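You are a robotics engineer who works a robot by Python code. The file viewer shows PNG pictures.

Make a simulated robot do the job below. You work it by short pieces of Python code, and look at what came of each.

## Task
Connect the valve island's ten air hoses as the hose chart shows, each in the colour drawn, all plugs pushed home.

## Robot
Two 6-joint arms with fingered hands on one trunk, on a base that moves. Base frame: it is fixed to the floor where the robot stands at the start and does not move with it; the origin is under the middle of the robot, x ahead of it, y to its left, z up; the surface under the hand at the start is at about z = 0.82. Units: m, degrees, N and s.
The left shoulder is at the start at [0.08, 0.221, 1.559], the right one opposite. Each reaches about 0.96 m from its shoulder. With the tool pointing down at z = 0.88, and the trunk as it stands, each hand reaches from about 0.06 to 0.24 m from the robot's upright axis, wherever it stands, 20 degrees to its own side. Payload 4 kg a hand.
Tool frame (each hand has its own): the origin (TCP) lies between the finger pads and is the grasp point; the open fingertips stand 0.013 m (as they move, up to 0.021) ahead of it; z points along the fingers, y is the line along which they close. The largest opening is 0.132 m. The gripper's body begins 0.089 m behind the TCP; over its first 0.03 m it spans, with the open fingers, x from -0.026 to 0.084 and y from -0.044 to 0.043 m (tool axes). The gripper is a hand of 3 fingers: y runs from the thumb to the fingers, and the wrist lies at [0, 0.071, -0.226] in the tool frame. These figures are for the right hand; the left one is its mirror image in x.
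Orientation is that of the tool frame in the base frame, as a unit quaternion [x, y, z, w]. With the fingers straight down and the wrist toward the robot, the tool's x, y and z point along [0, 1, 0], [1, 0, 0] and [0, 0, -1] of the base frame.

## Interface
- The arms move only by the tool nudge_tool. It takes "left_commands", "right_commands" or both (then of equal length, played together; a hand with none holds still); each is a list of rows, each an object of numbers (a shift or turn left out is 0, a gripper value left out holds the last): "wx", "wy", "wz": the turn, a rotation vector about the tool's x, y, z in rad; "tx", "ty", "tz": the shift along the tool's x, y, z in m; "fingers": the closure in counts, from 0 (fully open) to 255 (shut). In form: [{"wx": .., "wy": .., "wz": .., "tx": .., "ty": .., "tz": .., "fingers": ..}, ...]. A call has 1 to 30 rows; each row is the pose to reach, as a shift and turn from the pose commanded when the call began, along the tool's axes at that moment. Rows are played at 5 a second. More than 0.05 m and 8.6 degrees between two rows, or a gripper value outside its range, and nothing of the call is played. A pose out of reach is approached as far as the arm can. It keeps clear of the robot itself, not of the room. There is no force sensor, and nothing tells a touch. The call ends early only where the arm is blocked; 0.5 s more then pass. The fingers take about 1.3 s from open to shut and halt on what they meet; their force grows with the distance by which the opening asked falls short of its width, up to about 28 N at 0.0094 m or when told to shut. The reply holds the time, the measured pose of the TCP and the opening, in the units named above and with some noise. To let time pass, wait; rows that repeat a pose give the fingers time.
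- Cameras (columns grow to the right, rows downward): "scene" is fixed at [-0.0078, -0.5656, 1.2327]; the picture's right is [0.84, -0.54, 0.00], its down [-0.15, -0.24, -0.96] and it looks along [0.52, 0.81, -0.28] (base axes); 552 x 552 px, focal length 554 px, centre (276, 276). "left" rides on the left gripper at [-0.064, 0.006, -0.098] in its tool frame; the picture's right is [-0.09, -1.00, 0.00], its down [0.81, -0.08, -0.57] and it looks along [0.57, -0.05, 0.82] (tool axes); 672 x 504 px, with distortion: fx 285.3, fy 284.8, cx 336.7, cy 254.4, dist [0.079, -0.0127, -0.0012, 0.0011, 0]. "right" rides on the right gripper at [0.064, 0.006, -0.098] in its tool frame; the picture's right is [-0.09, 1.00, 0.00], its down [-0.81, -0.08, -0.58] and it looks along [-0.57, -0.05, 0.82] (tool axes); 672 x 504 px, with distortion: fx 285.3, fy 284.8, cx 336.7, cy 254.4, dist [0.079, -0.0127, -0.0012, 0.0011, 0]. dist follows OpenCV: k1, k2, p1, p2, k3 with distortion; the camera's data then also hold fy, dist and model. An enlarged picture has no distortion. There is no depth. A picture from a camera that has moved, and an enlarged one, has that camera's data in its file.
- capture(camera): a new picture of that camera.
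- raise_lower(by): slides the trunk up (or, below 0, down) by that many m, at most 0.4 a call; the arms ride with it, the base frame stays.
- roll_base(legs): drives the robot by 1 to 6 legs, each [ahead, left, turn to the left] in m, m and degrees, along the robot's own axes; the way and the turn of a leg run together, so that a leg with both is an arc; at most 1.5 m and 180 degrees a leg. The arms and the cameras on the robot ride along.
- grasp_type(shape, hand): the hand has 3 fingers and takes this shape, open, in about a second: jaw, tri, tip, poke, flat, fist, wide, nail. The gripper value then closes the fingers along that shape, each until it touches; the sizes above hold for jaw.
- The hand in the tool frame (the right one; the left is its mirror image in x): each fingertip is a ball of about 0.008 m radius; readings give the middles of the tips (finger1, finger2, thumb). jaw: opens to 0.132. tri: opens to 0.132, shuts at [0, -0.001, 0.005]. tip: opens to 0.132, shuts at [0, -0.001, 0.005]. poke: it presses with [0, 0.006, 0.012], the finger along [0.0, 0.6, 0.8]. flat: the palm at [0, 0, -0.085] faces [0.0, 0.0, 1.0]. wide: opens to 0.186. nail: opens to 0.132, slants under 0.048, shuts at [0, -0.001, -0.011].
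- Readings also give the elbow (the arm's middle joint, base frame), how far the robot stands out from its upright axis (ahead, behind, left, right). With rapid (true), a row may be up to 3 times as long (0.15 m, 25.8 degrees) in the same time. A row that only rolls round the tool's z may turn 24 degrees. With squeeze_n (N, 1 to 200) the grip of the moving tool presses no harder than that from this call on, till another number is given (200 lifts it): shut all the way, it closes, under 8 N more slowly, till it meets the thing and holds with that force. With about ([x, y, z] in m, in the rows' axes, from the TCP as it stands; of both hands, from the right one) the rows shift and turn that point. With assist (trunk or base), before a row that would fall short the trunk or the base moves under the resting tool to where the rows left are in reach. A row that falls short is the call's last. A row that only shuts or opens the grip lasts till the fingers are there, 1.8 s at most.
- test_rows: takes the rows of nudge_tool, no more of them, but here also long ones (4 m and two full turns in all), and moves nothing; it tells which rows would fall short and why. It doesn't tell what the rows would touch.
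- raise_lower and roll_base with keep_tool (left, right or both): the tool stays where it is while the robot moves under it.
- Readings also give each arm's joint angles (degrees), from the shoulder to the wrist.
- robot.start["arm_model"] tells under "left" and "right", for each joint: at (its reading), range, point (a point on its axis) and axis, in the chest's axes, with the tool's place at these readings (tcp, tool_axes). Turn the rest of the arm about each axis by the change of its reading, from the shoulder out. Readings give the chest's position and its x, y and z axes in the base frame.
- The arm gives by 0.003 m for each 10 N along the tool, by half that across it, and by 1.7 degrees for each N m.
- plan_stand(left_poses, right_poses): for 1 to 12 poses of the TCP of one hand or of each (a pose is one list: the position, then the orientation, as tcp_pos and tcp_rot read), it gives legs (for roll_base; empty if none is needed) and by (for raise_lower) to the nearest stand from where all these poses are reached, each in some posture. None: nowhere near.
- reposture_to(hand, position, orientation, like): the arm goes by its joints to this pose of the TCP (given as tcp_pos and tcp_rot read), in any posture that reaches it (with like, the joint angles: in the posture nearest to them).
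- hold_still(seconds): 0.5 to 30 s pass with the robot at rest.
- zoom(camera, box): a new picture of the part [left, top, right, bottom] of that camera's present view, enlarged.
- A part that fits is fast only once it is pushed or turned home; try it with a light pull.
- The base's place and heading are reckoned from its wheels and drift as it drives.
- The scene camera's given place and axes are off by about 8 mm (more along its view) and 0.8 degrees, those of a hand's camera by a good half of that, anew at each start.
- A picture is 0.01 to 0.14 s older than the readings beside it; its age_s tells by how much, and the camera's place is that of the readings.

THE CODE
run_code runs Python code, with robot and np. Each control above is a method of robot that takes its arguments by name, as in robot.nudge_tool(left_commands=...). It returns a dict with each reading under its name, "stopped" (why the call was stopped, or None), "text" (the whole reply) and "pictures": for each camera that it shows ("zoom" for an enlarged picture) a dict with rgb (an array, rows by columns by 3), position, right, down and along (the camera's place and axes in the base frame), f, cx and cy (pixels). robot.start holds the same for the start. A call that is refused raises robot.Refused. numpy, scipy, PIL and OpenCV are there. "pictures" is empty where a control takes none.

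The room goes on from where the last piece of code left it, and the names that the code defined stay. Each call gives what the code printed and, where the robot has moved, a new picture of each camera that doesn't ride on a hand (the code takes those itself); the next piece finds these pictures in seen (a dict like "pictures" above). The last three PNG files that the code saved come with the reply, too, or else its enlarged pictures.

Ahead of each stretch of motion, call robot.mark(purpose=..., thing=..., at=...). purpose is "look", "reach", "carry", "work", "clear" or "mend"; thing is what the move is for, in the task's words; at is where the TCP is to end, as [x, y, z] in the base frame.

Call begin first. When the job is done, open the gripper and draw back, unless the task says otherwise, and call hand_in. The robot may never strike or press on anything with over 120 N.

Request:
begin()

```text
The code runs in /workdir/runs/start0.
clock: 0.0
left_tcp_pos: [0.6052, 0.2221, 0.9872]
left_tcp_rot: [0.685, 0.686, 0.175, 0.175]
left_gripper_width: 0.1323
left_shape: jaw
left_fingertips: [[-0.012, 0.0742, 0.0052], [0.0124, 0.0734, 0.0048], [-0.0004, -0.0747, 0.0041]]
left_joint angles: [0.0, 14.8, 0.0, 84.1, 0.0, -110.1, 0.0]
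left_elbow: [0.2125, 0.2208, 1.2063]
right_tcp_pos: [0.6111, -0.052, 0.9848]
right_tcp_rot: [0.707, 0.707, -0.001, -0.001]
right_gripper_width: 0.1322
right_shape: jaw
right_fingertips: [[0.012, 0.0739, 0.0051], [-0.0122, 0.0745, 0.0045], [-0.0002, -0.0748, 0.0039]]
right_joint angles: [-15.7, 45.9, 0.0, 31.5, 11.1, -115.8, 17.1]
right_elbow: [0.365, -0.1423, 1.3271]
trunk travel left (down, up): [-0.811, 0.029]
robot x, y, heading: [-0.0023, 0.0019, 0.4]
stands out: [0.744, 0.29, 0.293, 0.308]
chest position: [0.005, 0.0009, 1.5576]
chest axes: [[1.0, 0.0, -0.0032], [0.0, 1.0, -0.0005], [0.0032, 0.0005, 1.0]]
at 0 s; pictures: scene
```

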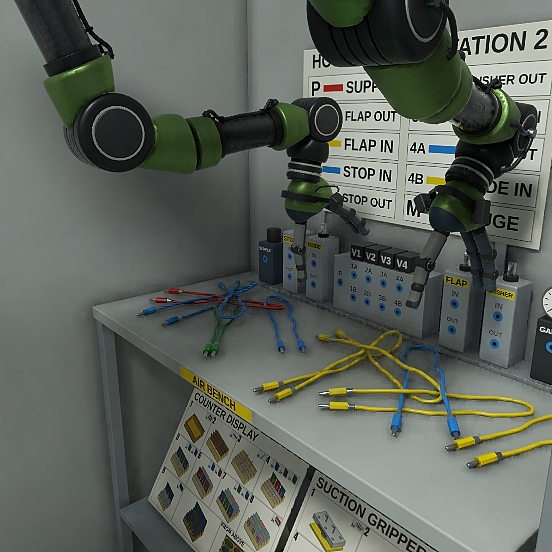

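```python
from PIL import Image
import json, time
def save(p,name):
    Image.fromarray(p['rgb']).save(name)
for k,v in robot.start.items():
    if k not in('pictures','text'): print(k, v)
for c in ['left','right']:
    r=robot.capture(camera=c)
    p=r['pictures'][c]
    print({k:v for k,v in p.items() if k!='rgb'})
    save(p,c+'.png')
r=robot.zoom(camera='scene',box=[276,0,552,276]); save(r['pictures']['zoom'],'z.png')
print({k:v for k,v in r['pictures']['zoom'].items() if k!='rgb'}, r['pictures']['zoom']['rgb'].shape)
```

```text
stopped None
clock 0.0
left_tcp_pos [0.6052, 0.2221, 0.9872]
left_tcp_rot [0.685, 0.686, 0.175, 0.175]
left_gripper_width 0.1323
left_shape jaw
left_fingertips [[-0.012, 0.0742, 0.0052], [0.0124, 0.0734, 0.0048], [-0.0004, -0.0747, 0.0041]]
left_joint angles [0.0, 14.8, 0.0, 84.1, 0.0, -110.1, 0.0]
left_elbow [0.2125, 0.2208, 1.2063]
right_tcp_pos [0.6111, -0.052, 0.9848]
right_tcp_rot [0.707, 0.707, -0.001, -0.001]
right_gripper_width 0.1322
right_shape jaw
right_fingertips [[0.012, 0.0739, 0.0051], [-0.0122, 0.0745, 0.0045], [-0.0002, -0.0748, 0.0039]]
right_joint angles [-15.7, 45.9, 0.0, 31.5, 11.1, -115.8, 17.1]
right_elbow [0.365, -0.1423, 1.3271]
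trunk travel left (down, up) [-0.811, 0.029]
robot x, y, heading [-0.0023, 0.0019, 0.4]
stands out [0.744, 0.29, 0.293, 0.308]
chest position [0.005, 0.0009, 1.5576]
chest axes [[1.0, 0.0, -0.0032], [0.0, 1.0, -0.0005], [0.0032, 0.0005, 1.0]]
arm_model {'left': {'at': [0.0, 14.78, 0.0, 84.11, 0.0, -110.12, 0.0], 'range': [[-107.0, 107.0], [-66.0, 124.0], [0.0, 0.0], [2.0, 147.0], [-164.0, 164.0], [-115.0, 115.0], [-172.0, 172.0]], 'point': [[0.0747, 0.22, 0.1041], [0.075, 0.2201, 0.0005], [0.1041, 0.2201, -0.1082], [0.2085, 0.2202, -0.352], [0.3226, 0.2202, -0.3722], [0.5522, 0.2202, -0.3355], [0.5388, 0.2203, -0.4042]], 'axis': [[-0.0032, -0.0005, 1.0], [0.0, -1.0, -0.0005], [0.0, 0.0, 0.0], [0.0, -1.0, -0.0005], [-0.9875, 0.0001, -0.1577], [0.0, -1.0, -0.0005], [0.1916, -0.0005, 0.9815]], 'slides': [False, False, False, False, False, False, False], 'tcp': [0.5996, 0.2204, -0.5672], 'tool_axes': [[0.0, 1.0, 0.0005], [0.875, -0.0003, 0.4841], [0.4841, 0.0005, -0.875]]}, 'right': {'at': [-15.73, 45.93, 0.0, 31.52, 11.13, -115.84, 17.09], 'range': [[-107.0, 107.0], [-66.0, 124.0], [0.0, 0.0], [2.0, 147.0], [-164.0, 164.0], [-115.0, 115.0], [-172.0, 172.0]], 'point': [[0.0747, -0.2216, 0.1039], [0.075, -0.2216, 0.0003], [0.1531, -0.1996, -0.0777], [0.3605, -0.1413, -0.2323], [0.4556, -0.1145, -0.2928], [0.6743, -0.053, -0.3426], [0.6296, -0.053, -0.3965]], 'axis': [[0.0032, 0.0005, -1.0], [0.2711, -0.9626, 0.0004], [0.0, 0.0, 0.0], [0.2711, -0.9626, 0.0004], [0.9403, 0.2647, -0.2141], [0.2262, -0.9557, -0.1882], [-0.6389, 0.0003, -0.7693]], 'slides': [False, False, False, False, False, False, False], 'tcp': [0.6047, -0.0529, -0.5686], 'tool_axes': [[-0.0001, 1.0, 0.0004], [1.0, 0.0001, 0.0051], [0.0051, 0.0004, -1.0]]}}
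{'position': array([0.566 , 0.1578, 1.0762]), 'right': array([-0.8742, -0.0934, -0.4764]), 'down': array([-0.3415,  0.8159,  0.4666]), 'along': array([ 0.3451,  0.5707, -0.7451]), 'f': 285.3, 'cx': 336.7, 'cy': 254.4, 'fy': 284.8, 'dist': array([ 0.079 , -0.0127, -0.0012,  0.0011,  0.    ]), 'model': 'radial', 'age_s': 0.02}
{'position': array([0.6158, 0.0126, 1.0837]), 'right': array([ 0.9958, -0.0918, -0.0023]), 'down': array([-0.0738, -0.8142,  0.5759]), 'along': array([-0.0548, -0.5733, -0.8175]), 'f': 285.3, 'cx': 336.7, 'cy': 254.4, 'fy': 284.8, 'dist': array([ 0.079 , -0.0127, -0.0012,  0.0011,  0.    ]), 'model': 'radial', 'age_s': 0.047}
{'position': array([-0.0078, -0.5656,  1.2327]), 'right': array([ 0.843 , -0.5379,  0.    ]), 'down': array([-0.151 , -0.2366, -0.9598]), 'along': array([ 0.5163,  0.8091, -0.2807]), 'f': 1107.2, 'cx': 0.0, 'cy': 552.0, 'age_s': 0.04} (552, 552, 3)
at 0 s; pictures: left.png, right.png, z.png
```

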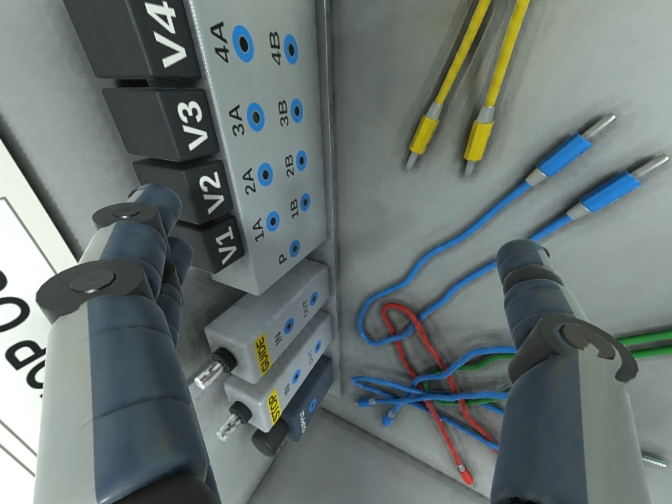

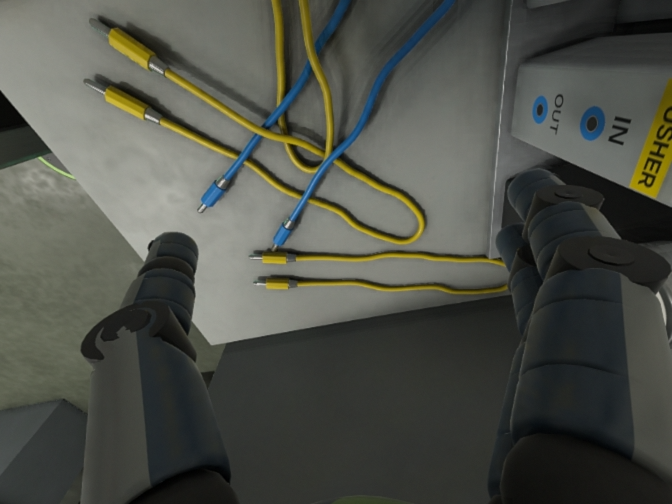

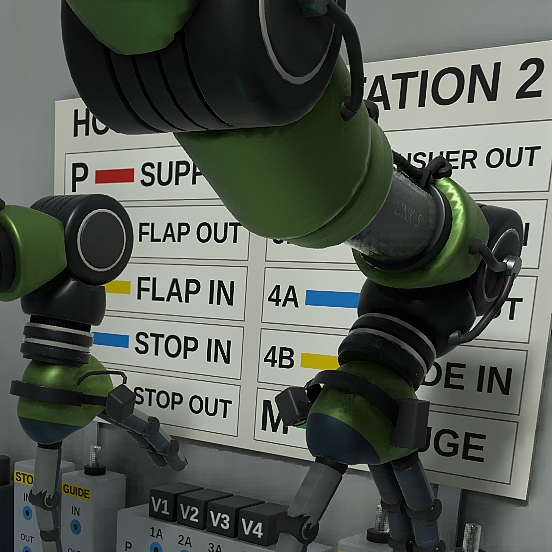

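```python
def zoom(cam,box,name):
    r=robot.zoom(camera=cam,box=box); p=r['pictures']['zoom']; save(p,name); return p
Z1=zoom('scene',[125,235,325,435],'z1.png')
Z2=zoom('scene',[240,280,552,552],'z2.png')
Z3=zoom('scene',[245,200,445,400],'z3.png')
```

```text
at 0 s; pictures: z1.png, z2.png, z3.png
```

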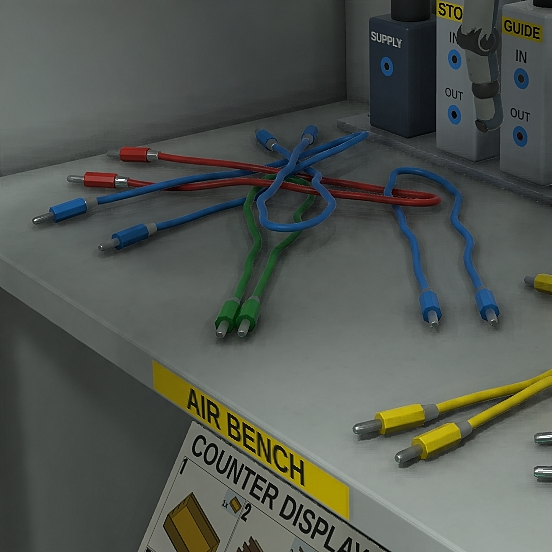

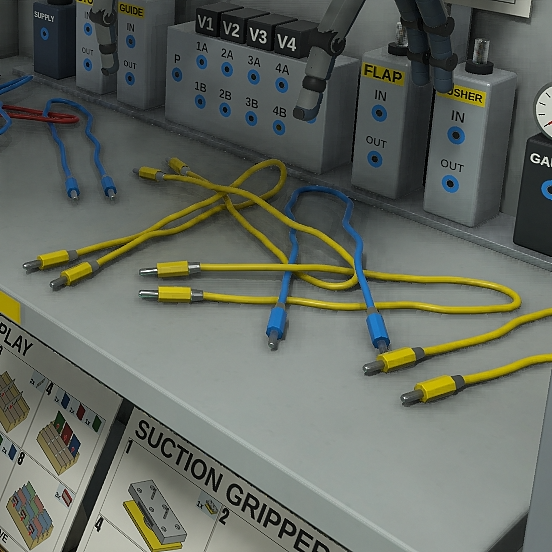

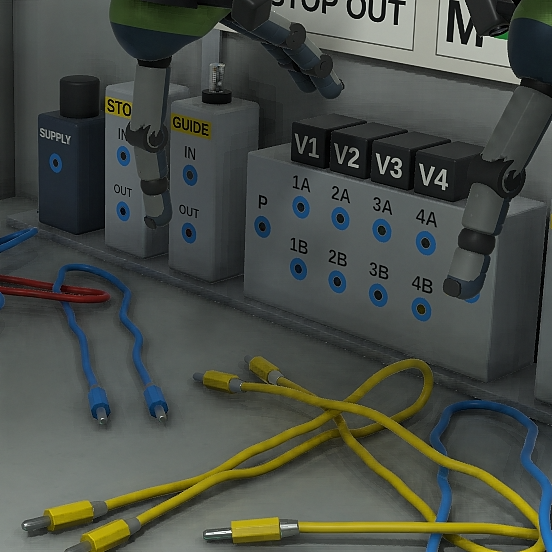

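```python
import cv2, pickle
from scipy.spatial.transform import Rotation as Rot
from scipy.optimize import least_squares
np.set_printoptions(precision=4,suppress=True,linewidth=150)
def camR(p):
    R=np.array([p['right'],p['down'],p['along']]).T
    U,S,Vt=np.linalg.svd(R); return U@Vt
def Kd(p):
    K=np.array([[p['f'],0,p['cx']],[0,p.get('fy',p['f']),p['cy']],[0,0,1.]])
    return K,np.array(p.get('dist',np.zeros(5)),float)
def ray(p,uv):
    K,d=Kd(p)
    n=cv2.undistortPointsIter(np.array([[uv]],float),K,d,None,None,(3,50,1e-10))[0,0]
    v=camR(p)@np.array([n[0],n[1],1.]); return np.array(p['position'],float),v/np.linalg.norm(v)
def proj(p,X):
    K,d=Kd(p); X=np.atleast_2d(X)
    Xc=(X-p['position'])@camR(p)
    return cv2.projectPoints(Xc.astype(float),np.zeros(3),np.zeros(3),K,d)[0][:,0]
def tri(obs):
    A=np.zeros((3,3));b=np.zeros(3);rs=[ray(p,uv) for p,uv in obs]
    for o,v in rs:
        M=np.eye(3)-np.outer(v,v);A+=M;b+=M@o
    X=np.linalg.solve(A,b)
    return X,[np.linalg.norm(np.cross(X-o,v)) for o,v in rs]
def onplane(p,uv,axis,val):
    o,v=ray(p,uv); return o+v*(val-o[axis])/v[axis]
L0=robot.capture(camera='left')['pictures']['left']; R0=robot.capture(camera='right')['pictures']['right']; S0=robot.capture(camera='scene')['pictures']['scene']
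pz={'SUP':(55,162),'STOP_IN':(123,155),'STOP_OUT':(122,211),'GUIDE_IN':(190,174),'GUIDE_OUT':(189,233),'P':(262,226),'1A':(301,207),'2A':(340,218),'3A':(382,230),'4A':(426,243),'1B':(298,268),'2B':(338,281),'3B':(378,295),'4B':(421,309)}
pl={'SUP':(313,406),'STOP_IN':(297,376),'STOP_OUT':(319,346),'GUIDE_IN':(289,326),'GUIDE_OUT':(314,298),'P':(295,248),'1A':(273,221),'2A':(265,174),'3A':(256,117),'4A':(243,44),'1B':(306,202),'2B':(301,160),'3B':(297,111),'4B':(291,49)}
for k in pz: print(k,*tri([(Z3,pz[k]),(L0,pl[k])]))
print(tri([(Z2,(456,135)),(R0,(592,124))]),tri([(Z2,(451,183)),(R0,(540,110))]))
print('plug tips')
print(tri([(Z3,(101,420)),(L0,(668,157))]),tri([(Z3,(162,418)),(L0,(614,117))]))
print(tri([(Z2,(140,272)),(R0,(92,22))]),tri([(Z2,(139,294)),(R0,(85,82))]))
print(tri([(Z2,(364,370)),(R0,(250,257))]),tri([(Z2,(402,401)),(R0,(254,282))]))
a=zoom('left',[500,80,672,252],'a.png'); b=zoom('right',[60,0,230,170],'b.png'); c=zoom('left',[200,0,340,140],'c.png')
```

```text
SUP [0.6537 0.5227 0.9055] [np.float64(0.0026464218994157957), np.float64(0.0026464218994158746)]
STOP_IN [0.6637 0.4342 0.9293] [np.float64(0.003027860802667687), np.float64(0.0030278608026677325)]
STOP_OUT [0.6679 0.4432 0.8792] [np.float64(0.003938642927345326), np.float64(0.003938642927345247)]
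GUIDE_IN [0.6782 0.3666 0.9266] [np.float64(0.005278112630905145), np.float64(0.00527811263090496)]
GUIDE_OUT [0.6838 0.3748 0.8748] [np.float64(0.005661841665499309), np.float64(0.005661841665499421)]
P [0.6984 0.3037 0.8945] [np.float64(0.006518971915536407), np.float64(0.006518971915536505)]
1A [0.7074 0.2704 0.9148] [np.float64(0.006838267971517719), np.float64(0.006838267971517766)]
2A [0.7149 0.2346 0.9131] [np.float64(0.006446853644741653), np.float64(0.006446853644741544)]
3A [0.7217 0.1975 0.9115] [np.float64(0.006608705453127561), np.float64(0.006608705453127605)]
4A [0.7282 0.1595 0.9104] [np.float64(0.006177417669168128), np.float64(0.006177417669168379)]
1B [0.706  0.2694 0.8681] [np.float64(0.006850739136621549), np.float64(0.006850739136621559)]
2B [0.7145 0.2338 0.8656] [np.float64(0.006729694341179249), np.float64(0.006729694341179187)]
3B [0.7206 0.1972 0.8637] [np.float64(0.006604867118233994), np.float64(0.006604867118233894)]
4B [0.7263 0.1589 0.8632] [np.float64(0.006207797559740656), np.float64(0.0062077975597405214)]
(array([ 0.7534, -0.0399,  0.9113]), [np.float64(0.005642057549216571), np.float64(0.005642057549216546)]) (array([ 0.7527, -0.0403,  0.8641]), [np.float64(0.005991395750699584), np.float64(0.005991395750699475)])
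plug tips
(array([0.4838, 0.1928, 0.8293]), [np.float64(0.003755058190269962), np.float64(0.003755058190269873)]) (array([0.5176, 0.1756, 0.8289]), [np.float64(0.005178131987715128), np.float64(0.005178131987715344)])
(array([0.4531, 0.036 , 0.8263]), [np.float64(0.0005266803572861963), np.float64(0.0005266803572862418)]) (array([0.4284, 0.0043, 0.8278]), [np.float64(0.0003961298413215786), np.float64(0.00039612984132171136)])
(array([ 0.5026, -0.1646,  0.8246]), [np.float64(0.0008097294068542815), np.float64(0.0008097294068543693)]) (array([ 0.4971, -0.2022,  0.8233]), [np.float64(0.0010721278497391013), np.float64(0.0010721278497390651)])
at 0 s; pictures: a.png, b.png, c.png
```

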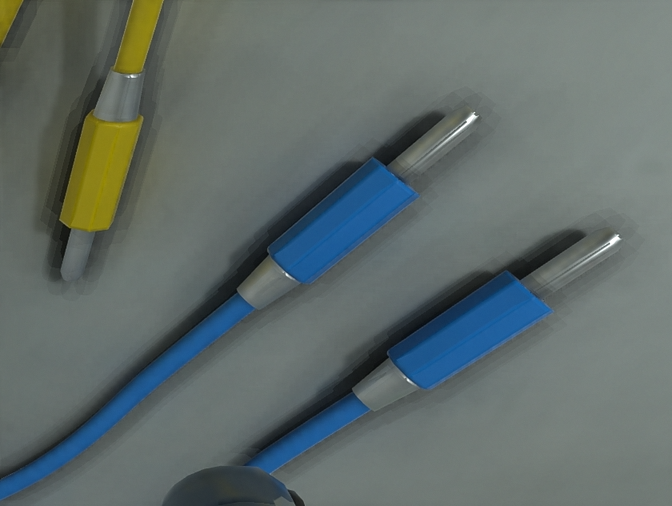

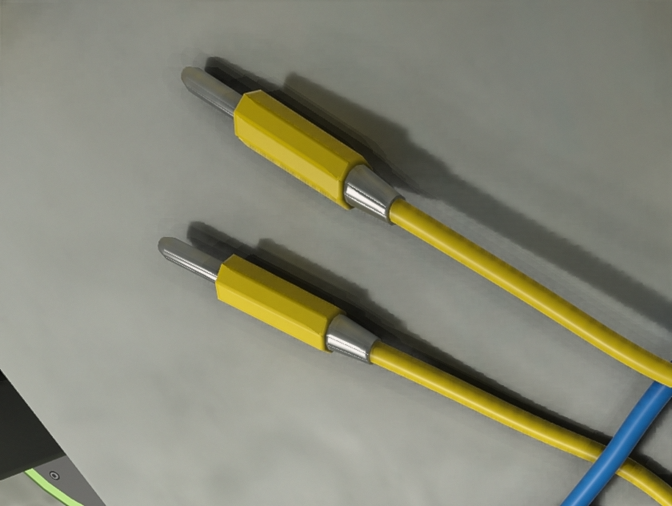

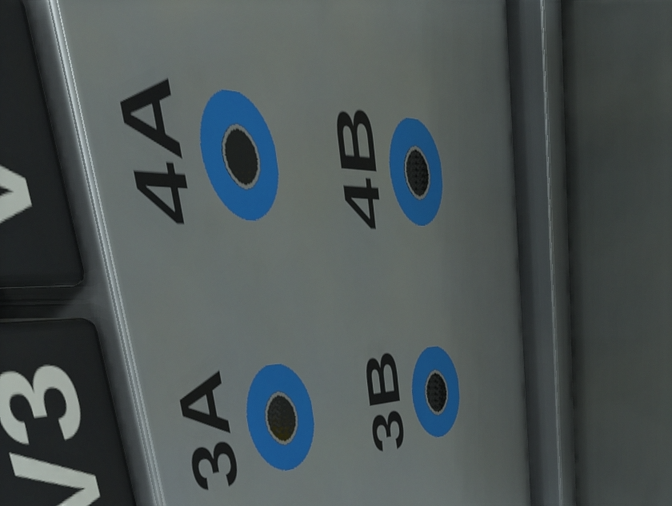

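```python
print({k:v for k,v in a.items() if k!='rgb'},a['rgb'].shape)
def zraw(cam,box):
    return robot.zoom(camera=cam,box=[int(x) for x in box])['pictures']['zoom']
def mosaic_scene(box=(84,200,552,490),t=92,sc=6):
    x0,y0,x1,y1=box
    W,H=(x1-x0)*sc,(y1-y0)*sc
    out=np.zeros((H,W,3),np.uint8)
    xs=sorted(set([min(x,max(x1-t,0)) for x in range(x0,x1,t)])); ys=sorted(set([min(y,max(y1-t,0)) for y in range(y0,y1,t)]))
    P=None
    for x in xs:
        for y in ys:
            p=zraw('scene',[x,y,x+t,y+t])
            im=p['rgb']
            if im.shape[0]!=t*sc: im=cv2.resize(im,(t*sc,t*sc),interpolation=cv2.INTER_AREA)
            out[(y-y0)*sc:(y-y0+t)*sc,(x-x0)*sc:(x-x0+t)*sc]=im
            if P is None: P=dict(p); k=t*sc/p['rgb'].shape[0]; P['f']=p['f']*k; P['cx']=p['cx']*k+(x-x0)*sc; P['cy']=p['cy']*k+(y-y0)*sc
    P['rgb']=out; return P
t0=time.time(); SM0=mosaic_scene(); print(time.time()-t0, SM0['rgb'].shape,SM0['f'],SM0['cx'],SM0['cy'])
save(SM0,'sm0.png')
def ortho(p,z=0.826,xr=(0.3,0.82),yr=(-0.35,0.65),res=0.0007):
    xs=np.arange(xr[1],xr[0],-res); ys=np.arange(yr[1],yr[0],-res)
    X,Y=np.meshgrid(xs,ys,indexing='ij')
    Pw=np.stack([X,Y,np.full_like(X,z)],-1).reshape(-1,3)
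    Xc=(Pw-p['position'])@camR(p); K,d=Kd(p)
    x=Xc[:,0]/Xc[:,2];y=Xc[:,1]/Xc[:,2];r2=x*x+y*y
    f=1+d[0]*r2+d[1]*r2*r2
    u=K[0,0]*(x*f+2*d[2]*x*y+d[3]*(r2+2*x*x))+K[0,2]; v=K[1,1]*(y*f+d[2]*(r2+2*y*y)+2*d[3]*x*y)+K[1,2]
    bad=(Xc[:,2]<0.01)|(r2>3.2); u[bad]=-10
    return cv2.remap(p['rgb'],u.reshape(X.shape).astype('f4'),v.reshape(X.shape).astype('f4'),cv2.INTER_LINEAR)
def grid(im,xr,yr,res,step=0.05):
    im=im.copy()
    for x in np.arange(np.ceil(xr[0]/step)*step,xr[1],step):
        r=int((xr[1]-x)/res); cv2.line(im,(0,r),(12,r),(255,255,255),1); cv2.putText(im,'%.2f'%x,(14,r+4),0,0.4,(255,255,255),1)
        for y in np.arange(np.ceil(yr[0]/step)*step,yr[1],step):
            cv2.drawMarker(im,(int((yr[1]-y)/res),r),(255,255,255),0,5,1)
    for y in np.arange(np.ceil(yr[0]/step)*step,yr[1],step):
        c=int((yr[1]-y)/res); cv2.putText(im,'%.2f'%y,(c-14,12),0,0.4,(255,255,255),1)
    return im
o=ortho(SM0); Image.fromarray(grid(o,(0.3,0.82),(-0.35,0.65),0.0007)).save('o.png')
```

```text
{'position': array([0.566 , 0.1578, 1.0762]), 'right': array([-0.8742, -0.0934, -0.4764]), 'down': array([-0.3415,  0.8159,  0.4666]), 'along': array([ 0.3451,  0.5707, -0.7451]), 'f': 876.2, 'cx': -321.3, 'cy': 511.2, 'age_s': 0.02} (506, 672, 3)
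18.693554878234863 (1740, 2808, 3) 3321.6 1152.0 456.0
at 0 s; pictures: o.png
```

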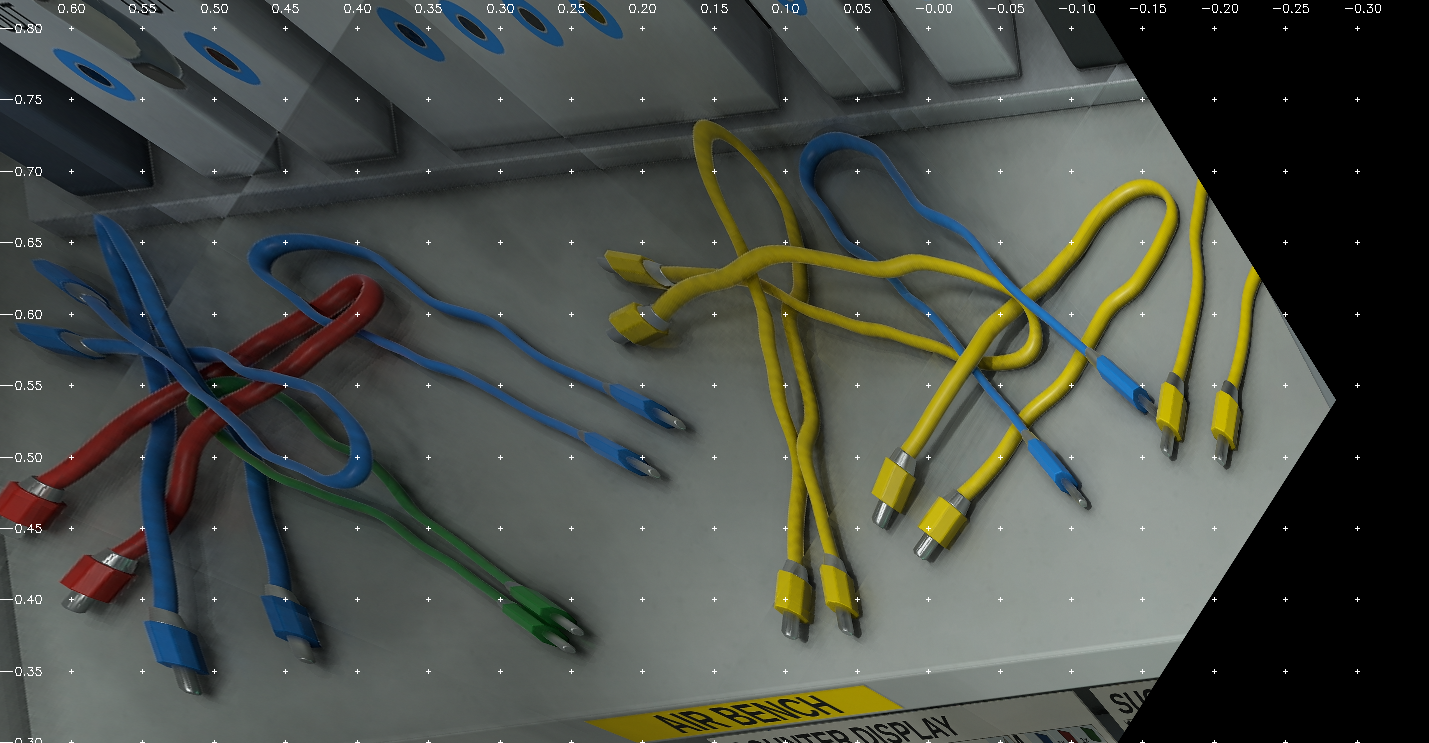

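View /workdir/runs/start0/sm0.png

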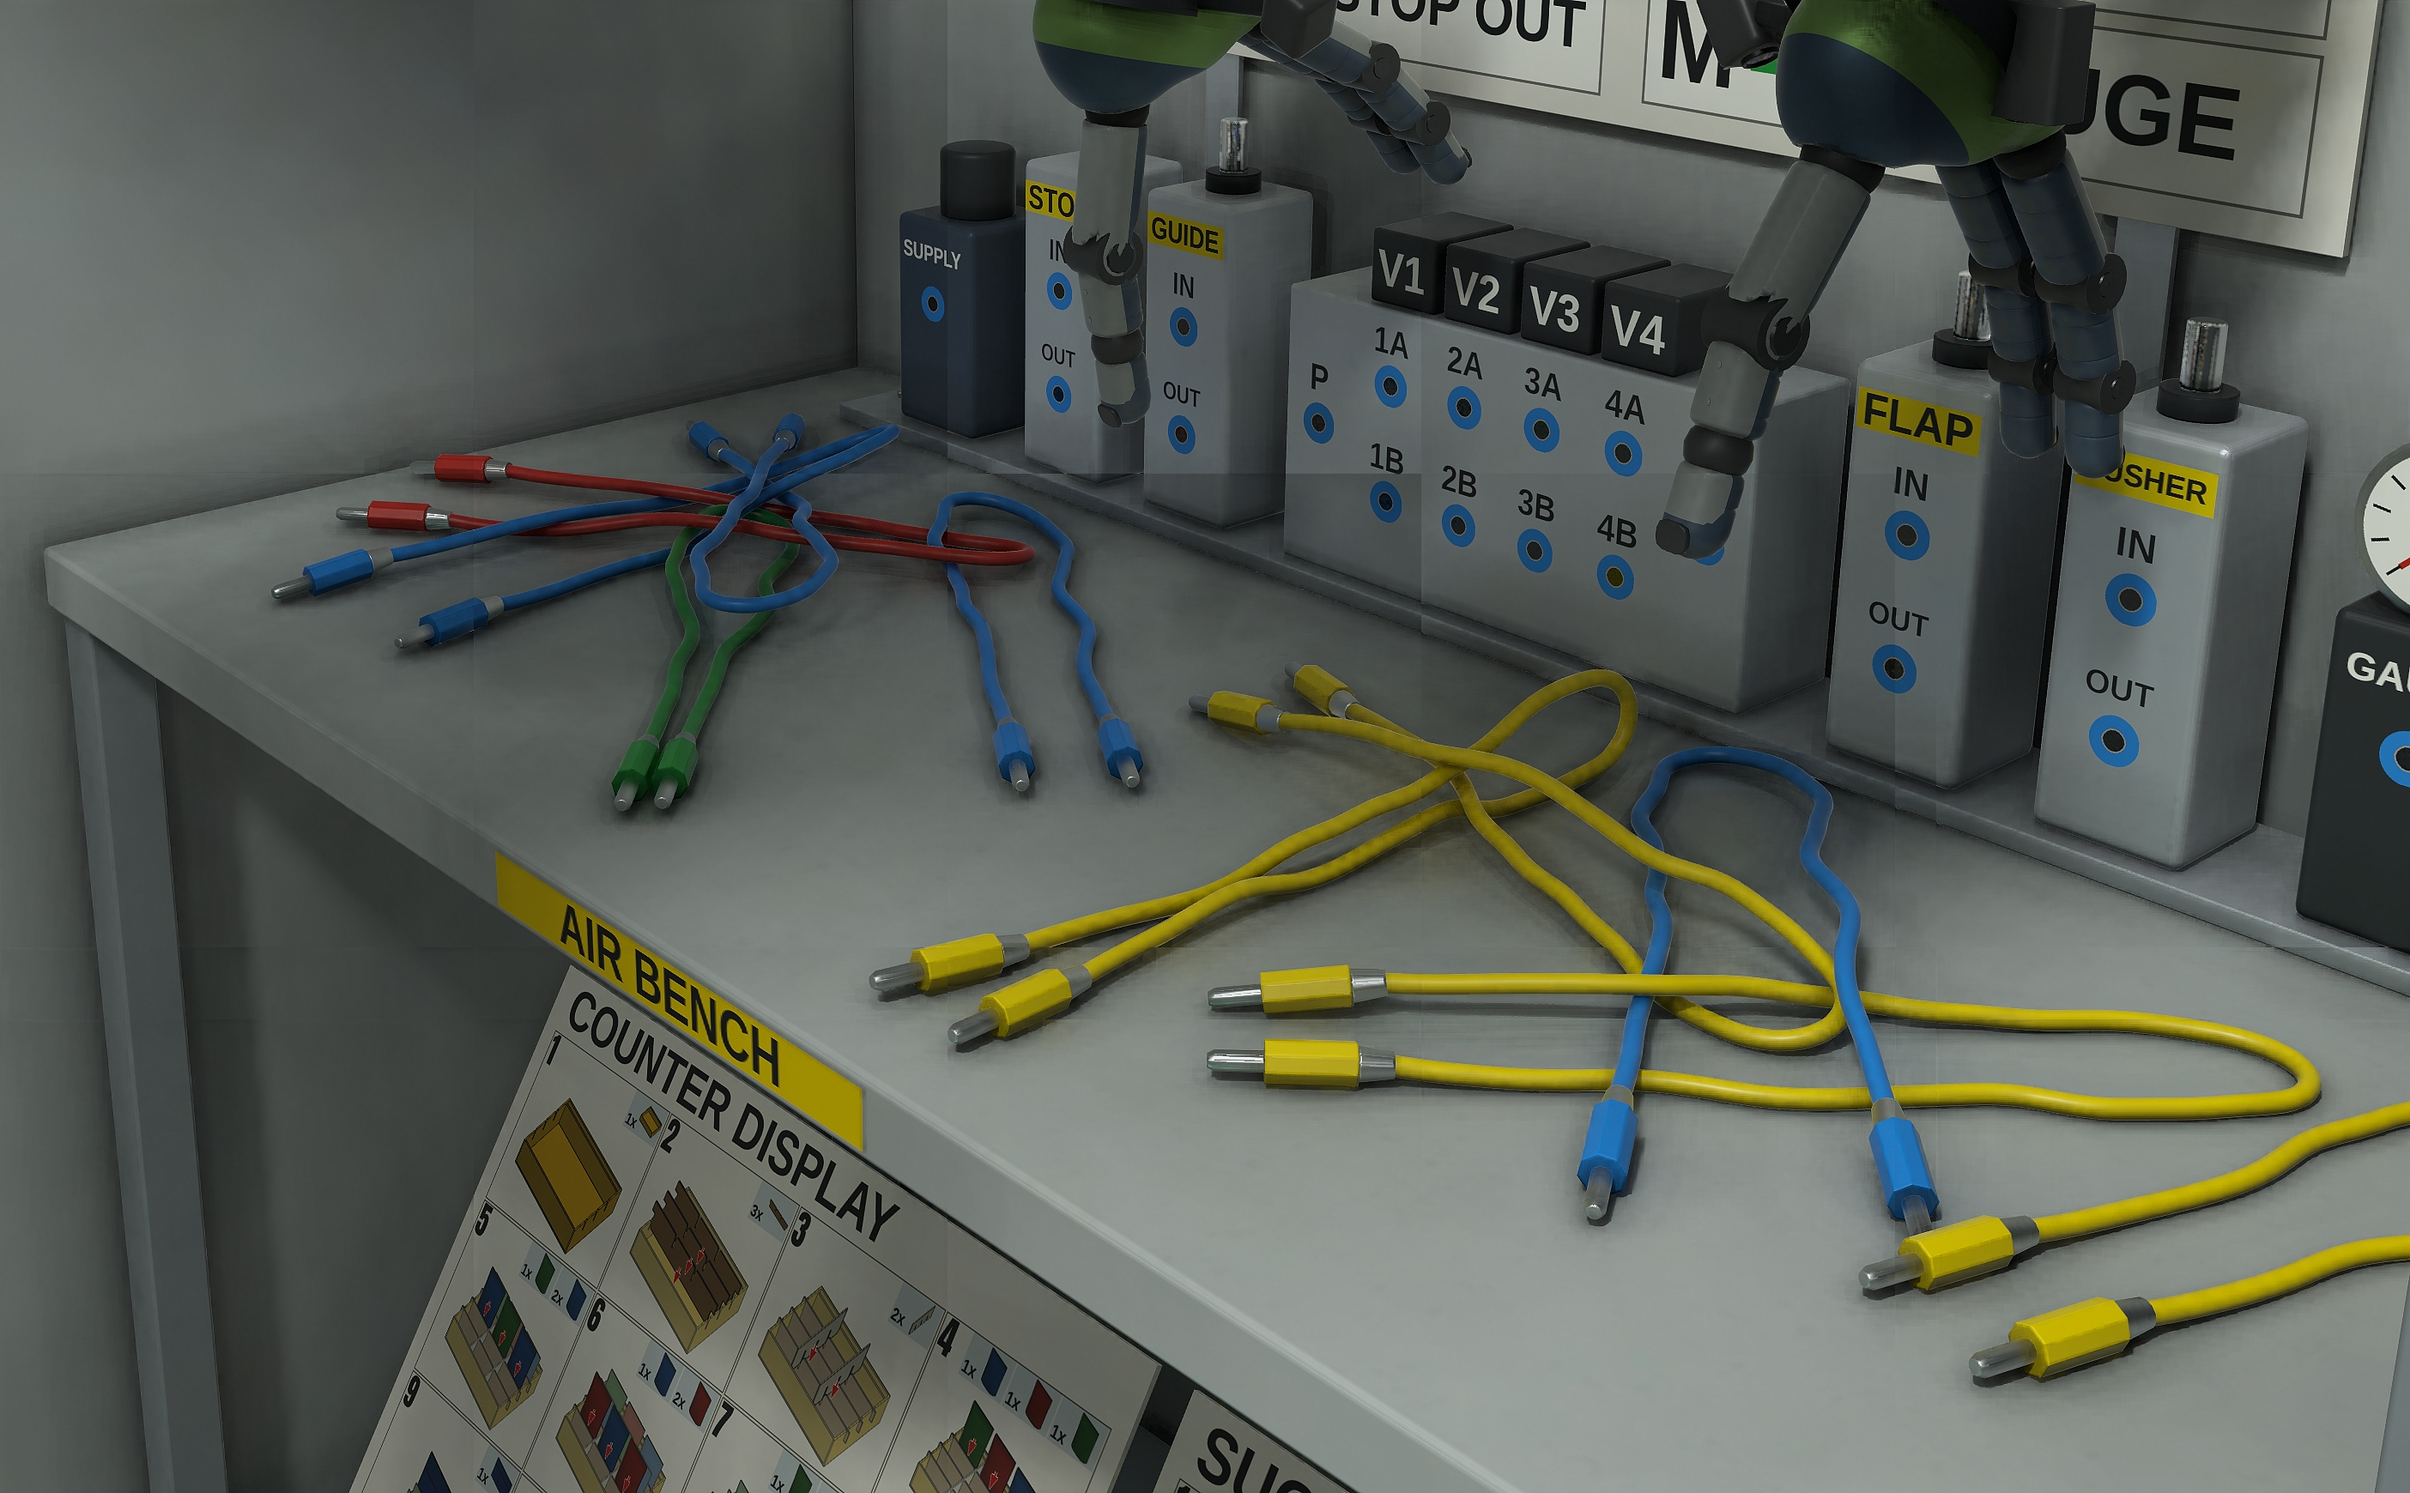

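```python
Image.fromarray(SM0['rgb'][400:1000,280:1400]).save('a.png')
Image.fromarray(SM0['rgb'][720:1680,960:2808]).save('b.png')
c=zoom('scene',[390,150,552,312],'c.png')
```

```text
at 0 s; pictures: a.png, b.png, c.png
```

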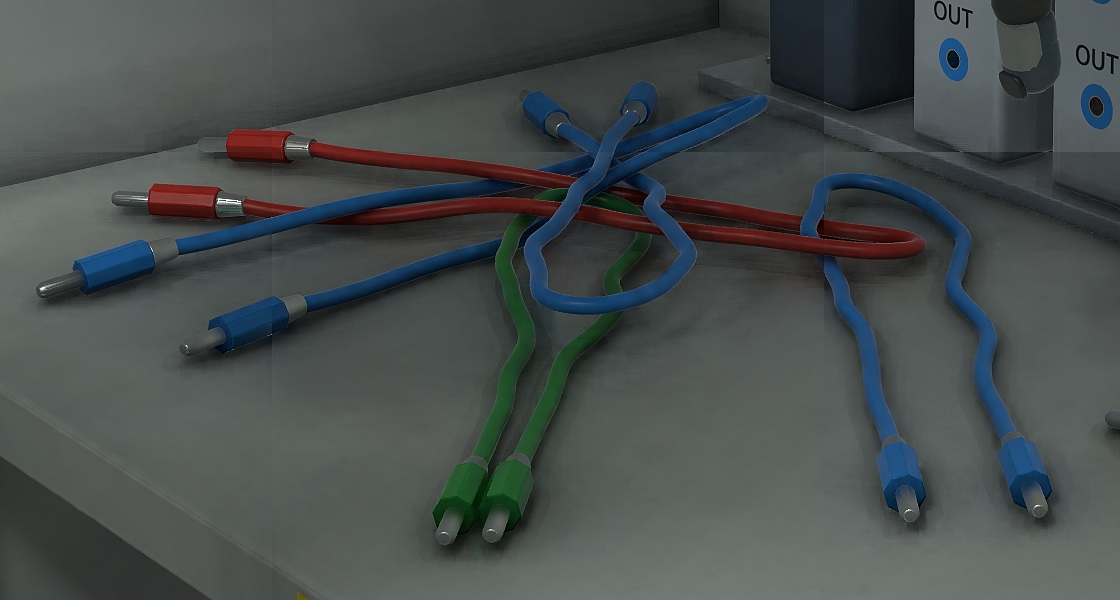

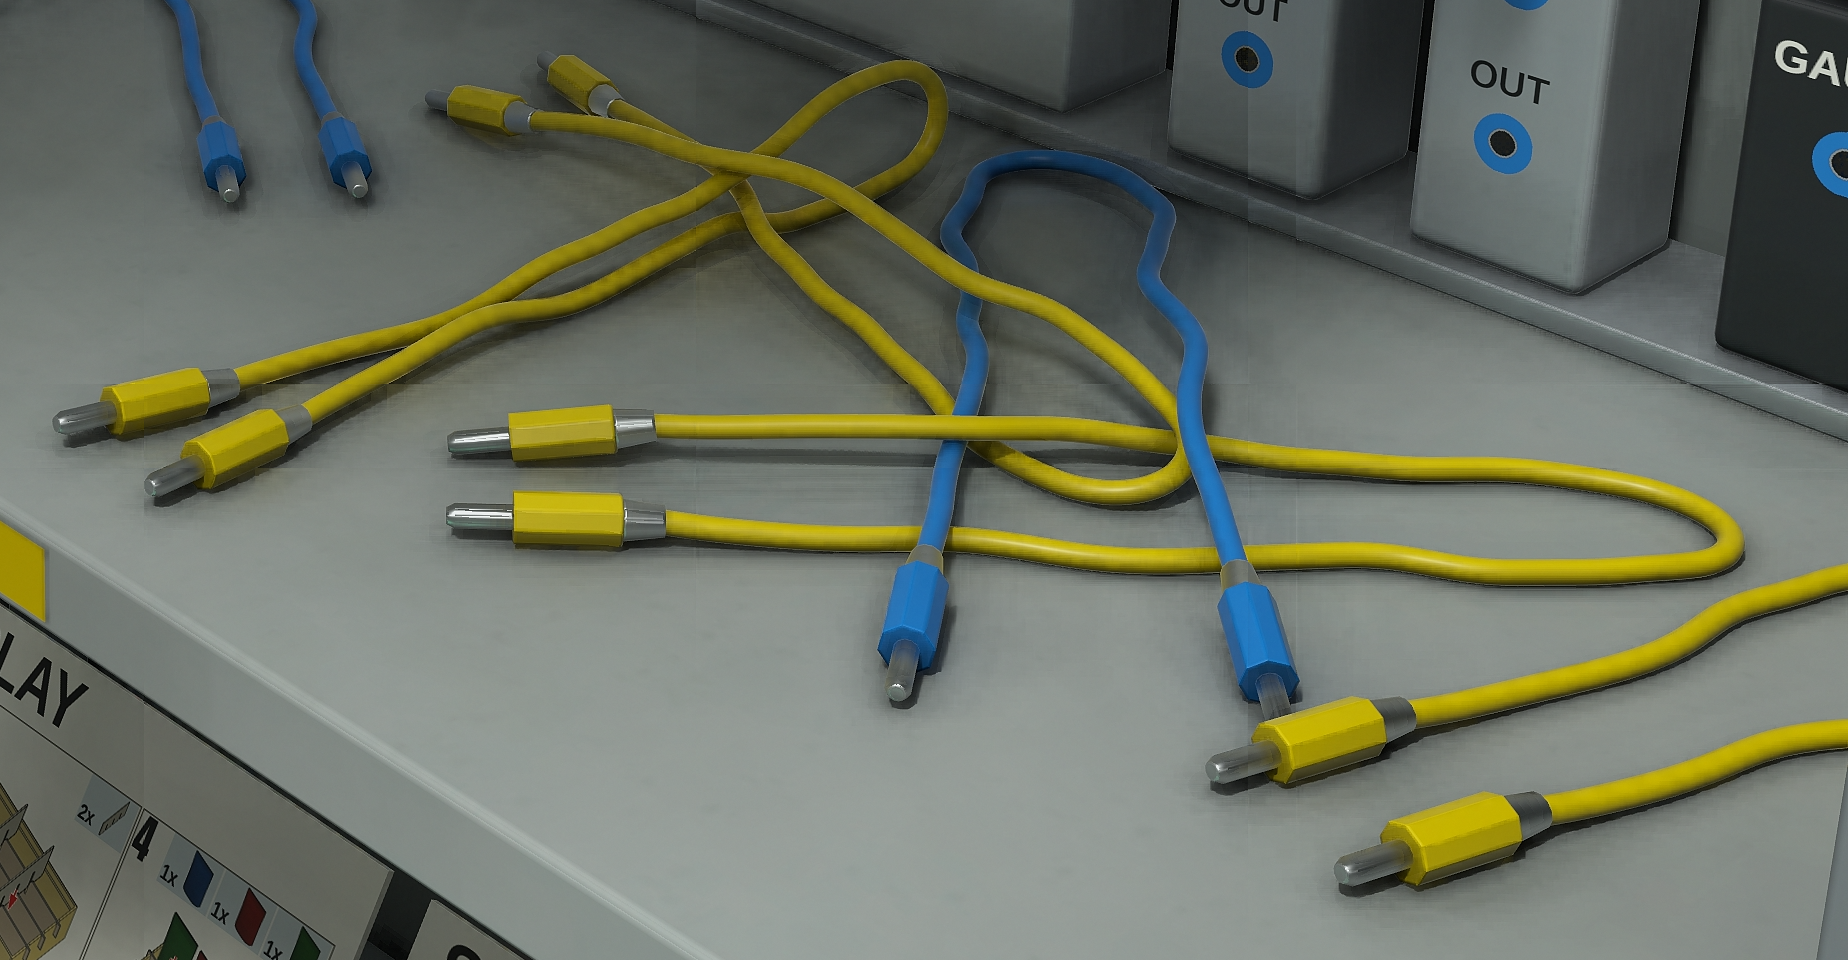

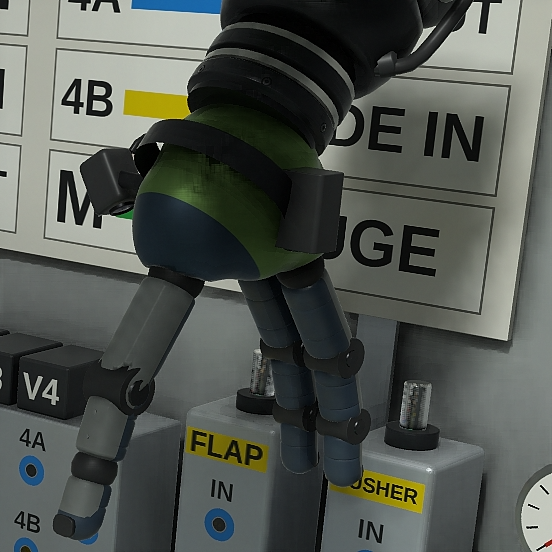

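```python
r=robot.capture(camera='left'); print(r.keys()); print(r['text'])
for i in range(3):
    r=robot.capture(camera='right'); print(r['pictures']['right']['position'],r['pictures']['right']['along'],r.get('right_tcp_pos'),r.get('right_tcp_rot'))
r=robot.test_rows(right_commands=[{'tz':-0.05}]); print(r)
print([m for m in dir(robot) if not m.startswith('_')])
```

```text
dict_keys(['stopped', 'text', 'taken', 'pictures'])
taken
[0.6158 0.0126 1.0837] [-0.0548 -0.5733 -0.8175] None None
[0.6158 0.0126 1.0837] [-0.0548 -0.5733 -0.8175] None None
[0.6158 0.0126 1.0837] [-0.0548 -0.5733 -0.8175] None None
{'stopped': None, 'text': 'right hand would fall short: row 1 (row 1: joint 5 at its end (1 is at the shoulder); short by 0.05 m and 0.0 degrees; no clear posture reaches the last pose from here; it does with the tool turned by [0.0, -30.0, 0.0] degrees about the base axes; with assist the robot looks for a place from which the rows are in reach)\nright fingertips at the last pose, as now bent (base frame): [[0.683, -0.041, 1.032], [0.683, -0.065, 1.032], [0.534, -0.053, 1.033]]', 'right hand would fall short': 'row 1 (row 1: joint 5 at its end (1 is at the shoulder); short by 0.05 m and 0.0 degrees; no clear posture reaches the last pose from here; it does with the tool turned by [0.0, -30.0, 0.0] degrees about the base axes; with assist the robot looks for a place from which the rows are in reach)', 'right fingertips at the last pose, as now bent (base frame)': [[0.683, -0.041, 1.032], [0.683, -0.065, 1.032], [0.534, -0.053, 1.033]], 'pictures': {}}
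['Refused', 'start']
at 0 s; pictures: scene
```

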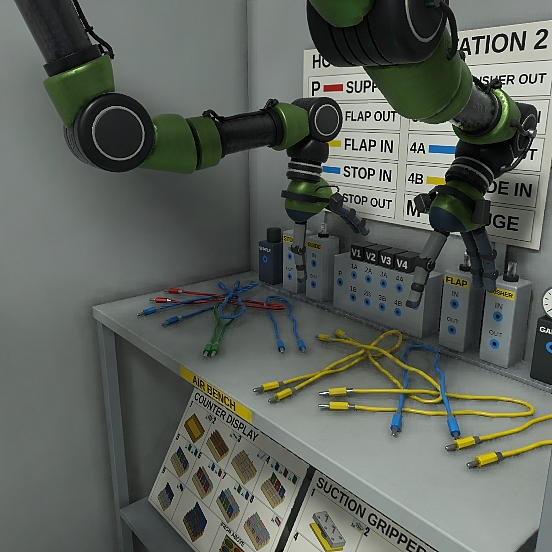

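```python
AM=robot.start['arm_model']; JI=[0,1,3,4,5,6]
def rod(a,t):
    K=np.array([[0,-a[2],a[1]],[a[2],0,-a[0]],[-a[1],a[0],0]]); return np.eye(3)+np.sin(t)*K+(1-np.cos(t))*K@K
ARM={}
for h in ['left','right']:
    m=AM[h]; ax=np.array(m['axis'])[JI]; ax/=np.linalg.norm(ax,axis=1)[:,None]
    R=np.array(m['tool_axes']).T; U,S,Vt=np.linalg.svd(R)
    ARM[h]=dict(ax=ax,pt=np.array(m['point'])[JI],q0=np.array(m['at'])[JI],lim=np.array(m['range'])[JI],tcp=np.array(m['tcp']),R=U@Vt)
CH=dict(p=np.array(robot.start['chest position']),R=np.array(robot.start['chest axes']).T)
def fk(h,q,ch=None,full=False):
    ch=ch or CH; A=ARM[h]; R=ch['R'].copy(); t=ch['p'].copy(); pts=[];axs=[]
    for i in range(6):
        pts.append(R@A['pt'][i]+t); axs.append(R@A['ax'][i])
        Ri=rod(A['ax'][i],np.radians(q[i]-A['q0'][i]))
        t=t+R@(A['pt'][i]-Ri@A['pt'][i]); R=R@Ri
    p=R@A['tcp']+t; Rt=R@A['R']
    return (p,Rt,np.array(pts),np.array(axs)) if full else (p,Rt)
def ik(h,p,R,q,ch=None,it=60,lim=True):
    q=np.array(q,float); L=ARM[h]['lim']
    for k in range(it):
        pp,RR,pts,axs=fk(h,q,ch,True)
        e=np.r_[p-pp,0.3*Rot.from_matrix(R@RR.T).as_rotvec()]
        if np.linalg.norm(e)<2e-5: break
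        J=np.vstack([np.cross(axs,pp-pts).T,0.3*axs.T])
        dq=np.degrees(J.T@np.linalg.solve(J@J.T+1e-5*np.eye(6),e))
        dq*=min(1,20/np.abs(dq).max()); q+=dq
        if lim: q=np.clip(q,L[:,0],L[:,1])
    return q,np.linalg.norm(e)
def ikall(h,p,R,ch=None,n=14):
    rng=np.random.default_rng(0); out=[]; L=ARM[h]['lim']
    for k in range(n):
        q0=np.r_[0,20,70,rng.uniform(-160,160),rng.uniform(-100,100),rng.uniform(-170,170)]
        q,e=ik(h,p,R,q0,ch)
        if e<1e-4 and not any(np.abs(q-o).max()<2 for o in out): out.append(q)
    return out
def Rdown(h,psi,tilt=0,roll=0):
    # psi: heading (deg) of the plug's pin; the camera is behind the plug
    d=np.array([np.cos(np.radians(psi)),np.sin(np.radians(psi)),0]); z=np.array([0,0,-1.])
    x=-d if h=='right' else d
    R=np.array([x,np.cross(z,x),z]).T
    l=np.array([-d[1],d[0],0])
    return rod(d,np.radians(roll))@rod(l,-np.radians(tilt))@R
for h in ['left','right']:
    q=np.array(robot.start[h+'_joint angles'])[JI]; p,R=fk(h,q); print(h,p,robot.start[h+'_tcp_pos'],Rot.from_matrix(R).as_quat())
for h,P in [('right',[0.5,0.0,0.83]),('right',[0.7,0.1,0.87]),('left',[0.5,0.4,0.83]),('left',[0.68,0.3,0.87])]:
    print(h,P)
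    for psi in range(-180,180,30):
        print('  ',psi,[np.round(q).astype(int).tolist() for q in ikall(h,np.array(P),Rdown(h,psi),n=8)])
```

```text
left [0.603  0.221  0.9885] [0.6052, 0.2221, 0.9872] [0.6849 0.6849 0.1759 0.1758]
right [ 0.6077 -0.0528  0.9867] [0.6111, -0.052, 0.9848] [0.7073 0.7069 0.0004 0.0009]
right [0.5, 0.0, 0.83]
   -180 [[-20, 15, 55, 43, -63, 92], [-20, 15, 55, -137, 63, -88]]
   -150 [[-19, 24, 42, 40, -78, 66], [-19, 24, 42, -140, 78, -114]]
   -120 [[-21, 37, 19, 30, -84, 40], [-21, 37, 19, -150, 84, -140]]
   -90 []
   -60 []
   -30 []
   0 [[-35, 34, 25, -32, -85, -45], [-35, 34, 25, 148, 85, 135]]
   30 [[-36, 22, 44, -41, -76, -70], [-36, 22, 44, 139, 76, 110]]
   60 [[-36, 14, 56, -43, -60, -96], [-36, 14, 56, 137, 60, 84]]
   90 [[-32, 9, 63, -31, -42, -130], [-32, 9, 63, 149, 42, 50]]
   120 []
   150 [[-23, 10, 63, 34, -44, 124], [-23, 10, 63, -146, 44, -56]]
right [0.7, 0.1, 0.87]
   -180 []
   -150 []
   -120 []
   -90 []
   -60 []
   -30 []
   0 []
   30 []
   60 []
   90 []
   120 []
   150 []
left [0.5, 0.4, 0.83]
   -180 [[31, 25, 39, 34, -88, 51], [31, 25, 39, -146, 88, -129]]
   -150 [[32, 17, 53, 42, -76, 75], [32, 17, 53, -138, 76, -105]]
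   -120 [[31, 10, 62, -139, 58, -79], [31, 10, 62, 41, -58, 101]]
   -90 [[27, 6, 68, -153, 40, -43], [27, 6, 68, 27, -40, 137]]
   -60 [[22, 5, 69, -9, -35, -166]]
   -30 [[17, 7, 66, -36, -48, -118], [17, 7, 66, 144, 48, 62]]
   0 [[14, 13, 58, -43, -67, -88]]
   30 [[15, 21, 47, -39, -82, -64], [15, 21, 47, 141, 82, 116]]
   60 [[17, 30, 32, -28, -92, -40], [17, 30, 32, 152, 92, 140]]
   90 []
   120 []
   150 [[28, 36, 20, 20, -92, 26], [28, 36, 20, -160, 92, -154]]
left [0.68, 0.3, 0.87]
   -180 []
   -150 []
   -120 [[12, 40, 21, -135, 38, -72], [12, 40, 21, 45, -38, 108]]
   -90 [[8, 33, 35, 12, -28, 163]]
   -60 [[5, 35, 31, -31, -32, -133], [5, 35, 31, 149, 32, 47]]
   -30 []
   0 []
   30 []
   60 []
   90 []
   120 []
   150 []
at 0 s; pictures: none, as the robot has not moved
```

```python
def vz(cam,p,X,half):
    # enlarged picture round a 3D point, p: plain picture of that camera
    u,v=proj(p,X)[0]; H,W=p['rgb'].shape[:2]
    hw=half*W/H if cam!='scene' else half
    x0=int(np.clip(round(u-hw),0,W-2*hw)); y0=int(np.clip(round(v-half),0,H-2*half))
    return zraw(cam,[x0,y0,x0+int(2*hw),y0+int(2*half)])
def rings(p,minarea=150):
    hsv=cv2.cvtColor(p['rgb'],cv2.COLOR_RGB2HSV)
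    m=((hsv[...,0]>98)&(hsv[...,0]<112)&(hsv[...,1]>130)&(hsv[...,2]>60)).astype(np.uint8)
    m=cv2.morphologyEx(m,cv2.MORPH_OPEN,np.ones((2,2),np.uint8),anchor=(0,0)) if False else m
    cs,hi=cv2.findContours(m,cv2.RETR_CCOMP,cv2.CHAIN_APPROX_NONE); out=[]
    for i,c in enumerate(cs):
        if hi[0][i][3]!=-1 or len(c)<20 or cv2.contourArea(c)<minarea: continue
        e=cv2.fitEllipse(c); ar=np.pi*e[1][0]*e[1][1]/4
        if abs(cv2.contourArea(c)/ar-1)>0.03: continue
        j=hi[0][i][2]; best=None
        while j!=-1:
            if best is None or cv2.contourArea(cs[j])>cv2.contourArea(cs[best]): best=j
            j=hi[0][j][0]
        if best is None or len(cs[best])<8 or not 0.08<cv2.contourArea(cs[best])/ar<0.4: continue
        ei=cv2.fitEllipse(cs[best])
        out.append(dict(c=np.array(e[0])+0.5,ax=e[1],ci=np.array(ei[0])+0.5,axi=ei[1],cont=c[:,0]+0.5))
    return out
for r_ in rings(SM0): print(r_['c'].round(1),np.round(r_['ax'],1),r_['ci'].round(1),np.round(r_['axi'],1))
def tiles(cam,box,tw=168,th=126,ov=30):
    out=[]
    for x in range(box[0],box[2]-ov,tw-ov):
        for y in range(box[1],box[3]-ov,th-ov):
            xx=min(x,672-tw);yy=min(y,504-th)
            out.append(zraw(cam,[xx,yy,xx+tw,yy+th]))
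    return out
LT0=tiles('left',[200,0,360,440]); RT0=tiles('right',[500,50,660,170])
for p in LT0+RT0:
    print(p['f'],p['cx'],p['cy'],p['rgb'].shape,[(r_['c'].round(1),r_['ci'].round(1)) for r_ in rings(p)])
```

```text
[2463.2  863.7] [52.1 64.1] [2462.7  863.5] [26.9 32.9]
[2207.5  779.6] [46.9 58.8] [2207.   779.4] [24.4 30.2]
[2483.   699.3] [54.4 64.3] [2482.4  699. ] [28.1 33. ]
[1882.3  672.7] [39.8 52.9] [1881.6  672.6] [21.4 27.4]
[1788.4  641.9] [37.9 51.3] [1788.   641.7] [20.2 26.7]
[2222.3  624.1] [48.6 59.2] [2221.9  623.9] [25.5 30.4]
[1699.5  612.7] [36.1 50. ] [1699.1  612.6] [19.5 26. ]
[1614.9  584.9] [34.3 48.7] [1614.5  584.6] [18.6 24.9]
[1891.7  528.7] [41.2 53.5] [1891.   528.7] [22.  27.5]
[1376.8  506.6] [29.7 45.1] [1376.3  506.4] [16.4 23.5]
[1796.5  501.4] [39.1 51.8] [1796.   501.3] [20.8 26.8]
[1536.7  493.1] [33.  47.6] [1536.2  493. ] [18.1 25. ]
[1706.2  475.3] [37.2 50.5] [1705.8  475.2] [19.9 26. ]
[1233.7  459.5] [26.8 43. ] [1233.2  459.5] [14.9 22.2]
[1620.5  450.6] [35.2 49.2] [1620.1  450.4] [18.9 25.3]
[1379.3  381.1] [30.1 45.7] [1378.8  380.9] [16.6 23.6]
[1087.2  354.5] [25.7 42.3] [1086.9  354.3] [13.8 21.3]
[1234.6  339.3] [27.4 43.6] [1234.2  339.2] [15.2 22.5]
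1172.3 545.7 999.7 (506, 672, 3) [(array([219.8, 447.9]), array([221.1, 449.3])), (array([384.7, 420.9]), array([385.5, 421.9])), (array([363.8, 187.7]), array([365.2, 189. ])), (array([176.3, 170. ]), array([178.4, 171.9]))]
1157.6 545.3 631.2 (506, 672, 3) [(array([418. , 420.3]), array([418.7, 420.9])), (array([258.3, 310.7]), array([259.3, 311.6])), (array([403.5, 253.9]), array([404.1, 254.7])), (array([223.7,  86.1]), array([224.9,  87.4])), (array([386.5,  59.4]), array([387.1,  60.4]))]
1148.6 543.9 250.1 (506, 672, 3) [(array([451.6, 429. ]), array([452.3, 429.4])), (array([374.8, 225.9]), array([375.6, 226.5])), (array([287.7, 117.4]), array([288.6, 118.1])), (array([417.5,  40.4]), array([418.1,  41.1]))]
1156.6 545.2 -131.7 (506, 672, 3) [(array([449. , 469.2]), array([449.4, 469.3])), (array([383.5, 357.2]), array([384.1, 357.8])), (array([469.1, 241. ]), array([469.6, 241.4])), (array([352.6, 157.3]), array([353.4, 158. ])), (array([452.3,  48.2]), array([452.9,  48.6]))]
1169.0 545.7 -483.7 (506, 672, 3) [(array([448.5, 123.4]), array([448.7, 123.8]))]
1187.3 -622.9 806.4 (506, 672, 3) [(array([376.7, 295.1]), array([374.5, 295.7])), (array([181.4, 234. ]), array([180.1, 234.4]))]
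at 0 s; pictures: 048_zoom.png, 049_zoom.png, 050_zoom.png
```

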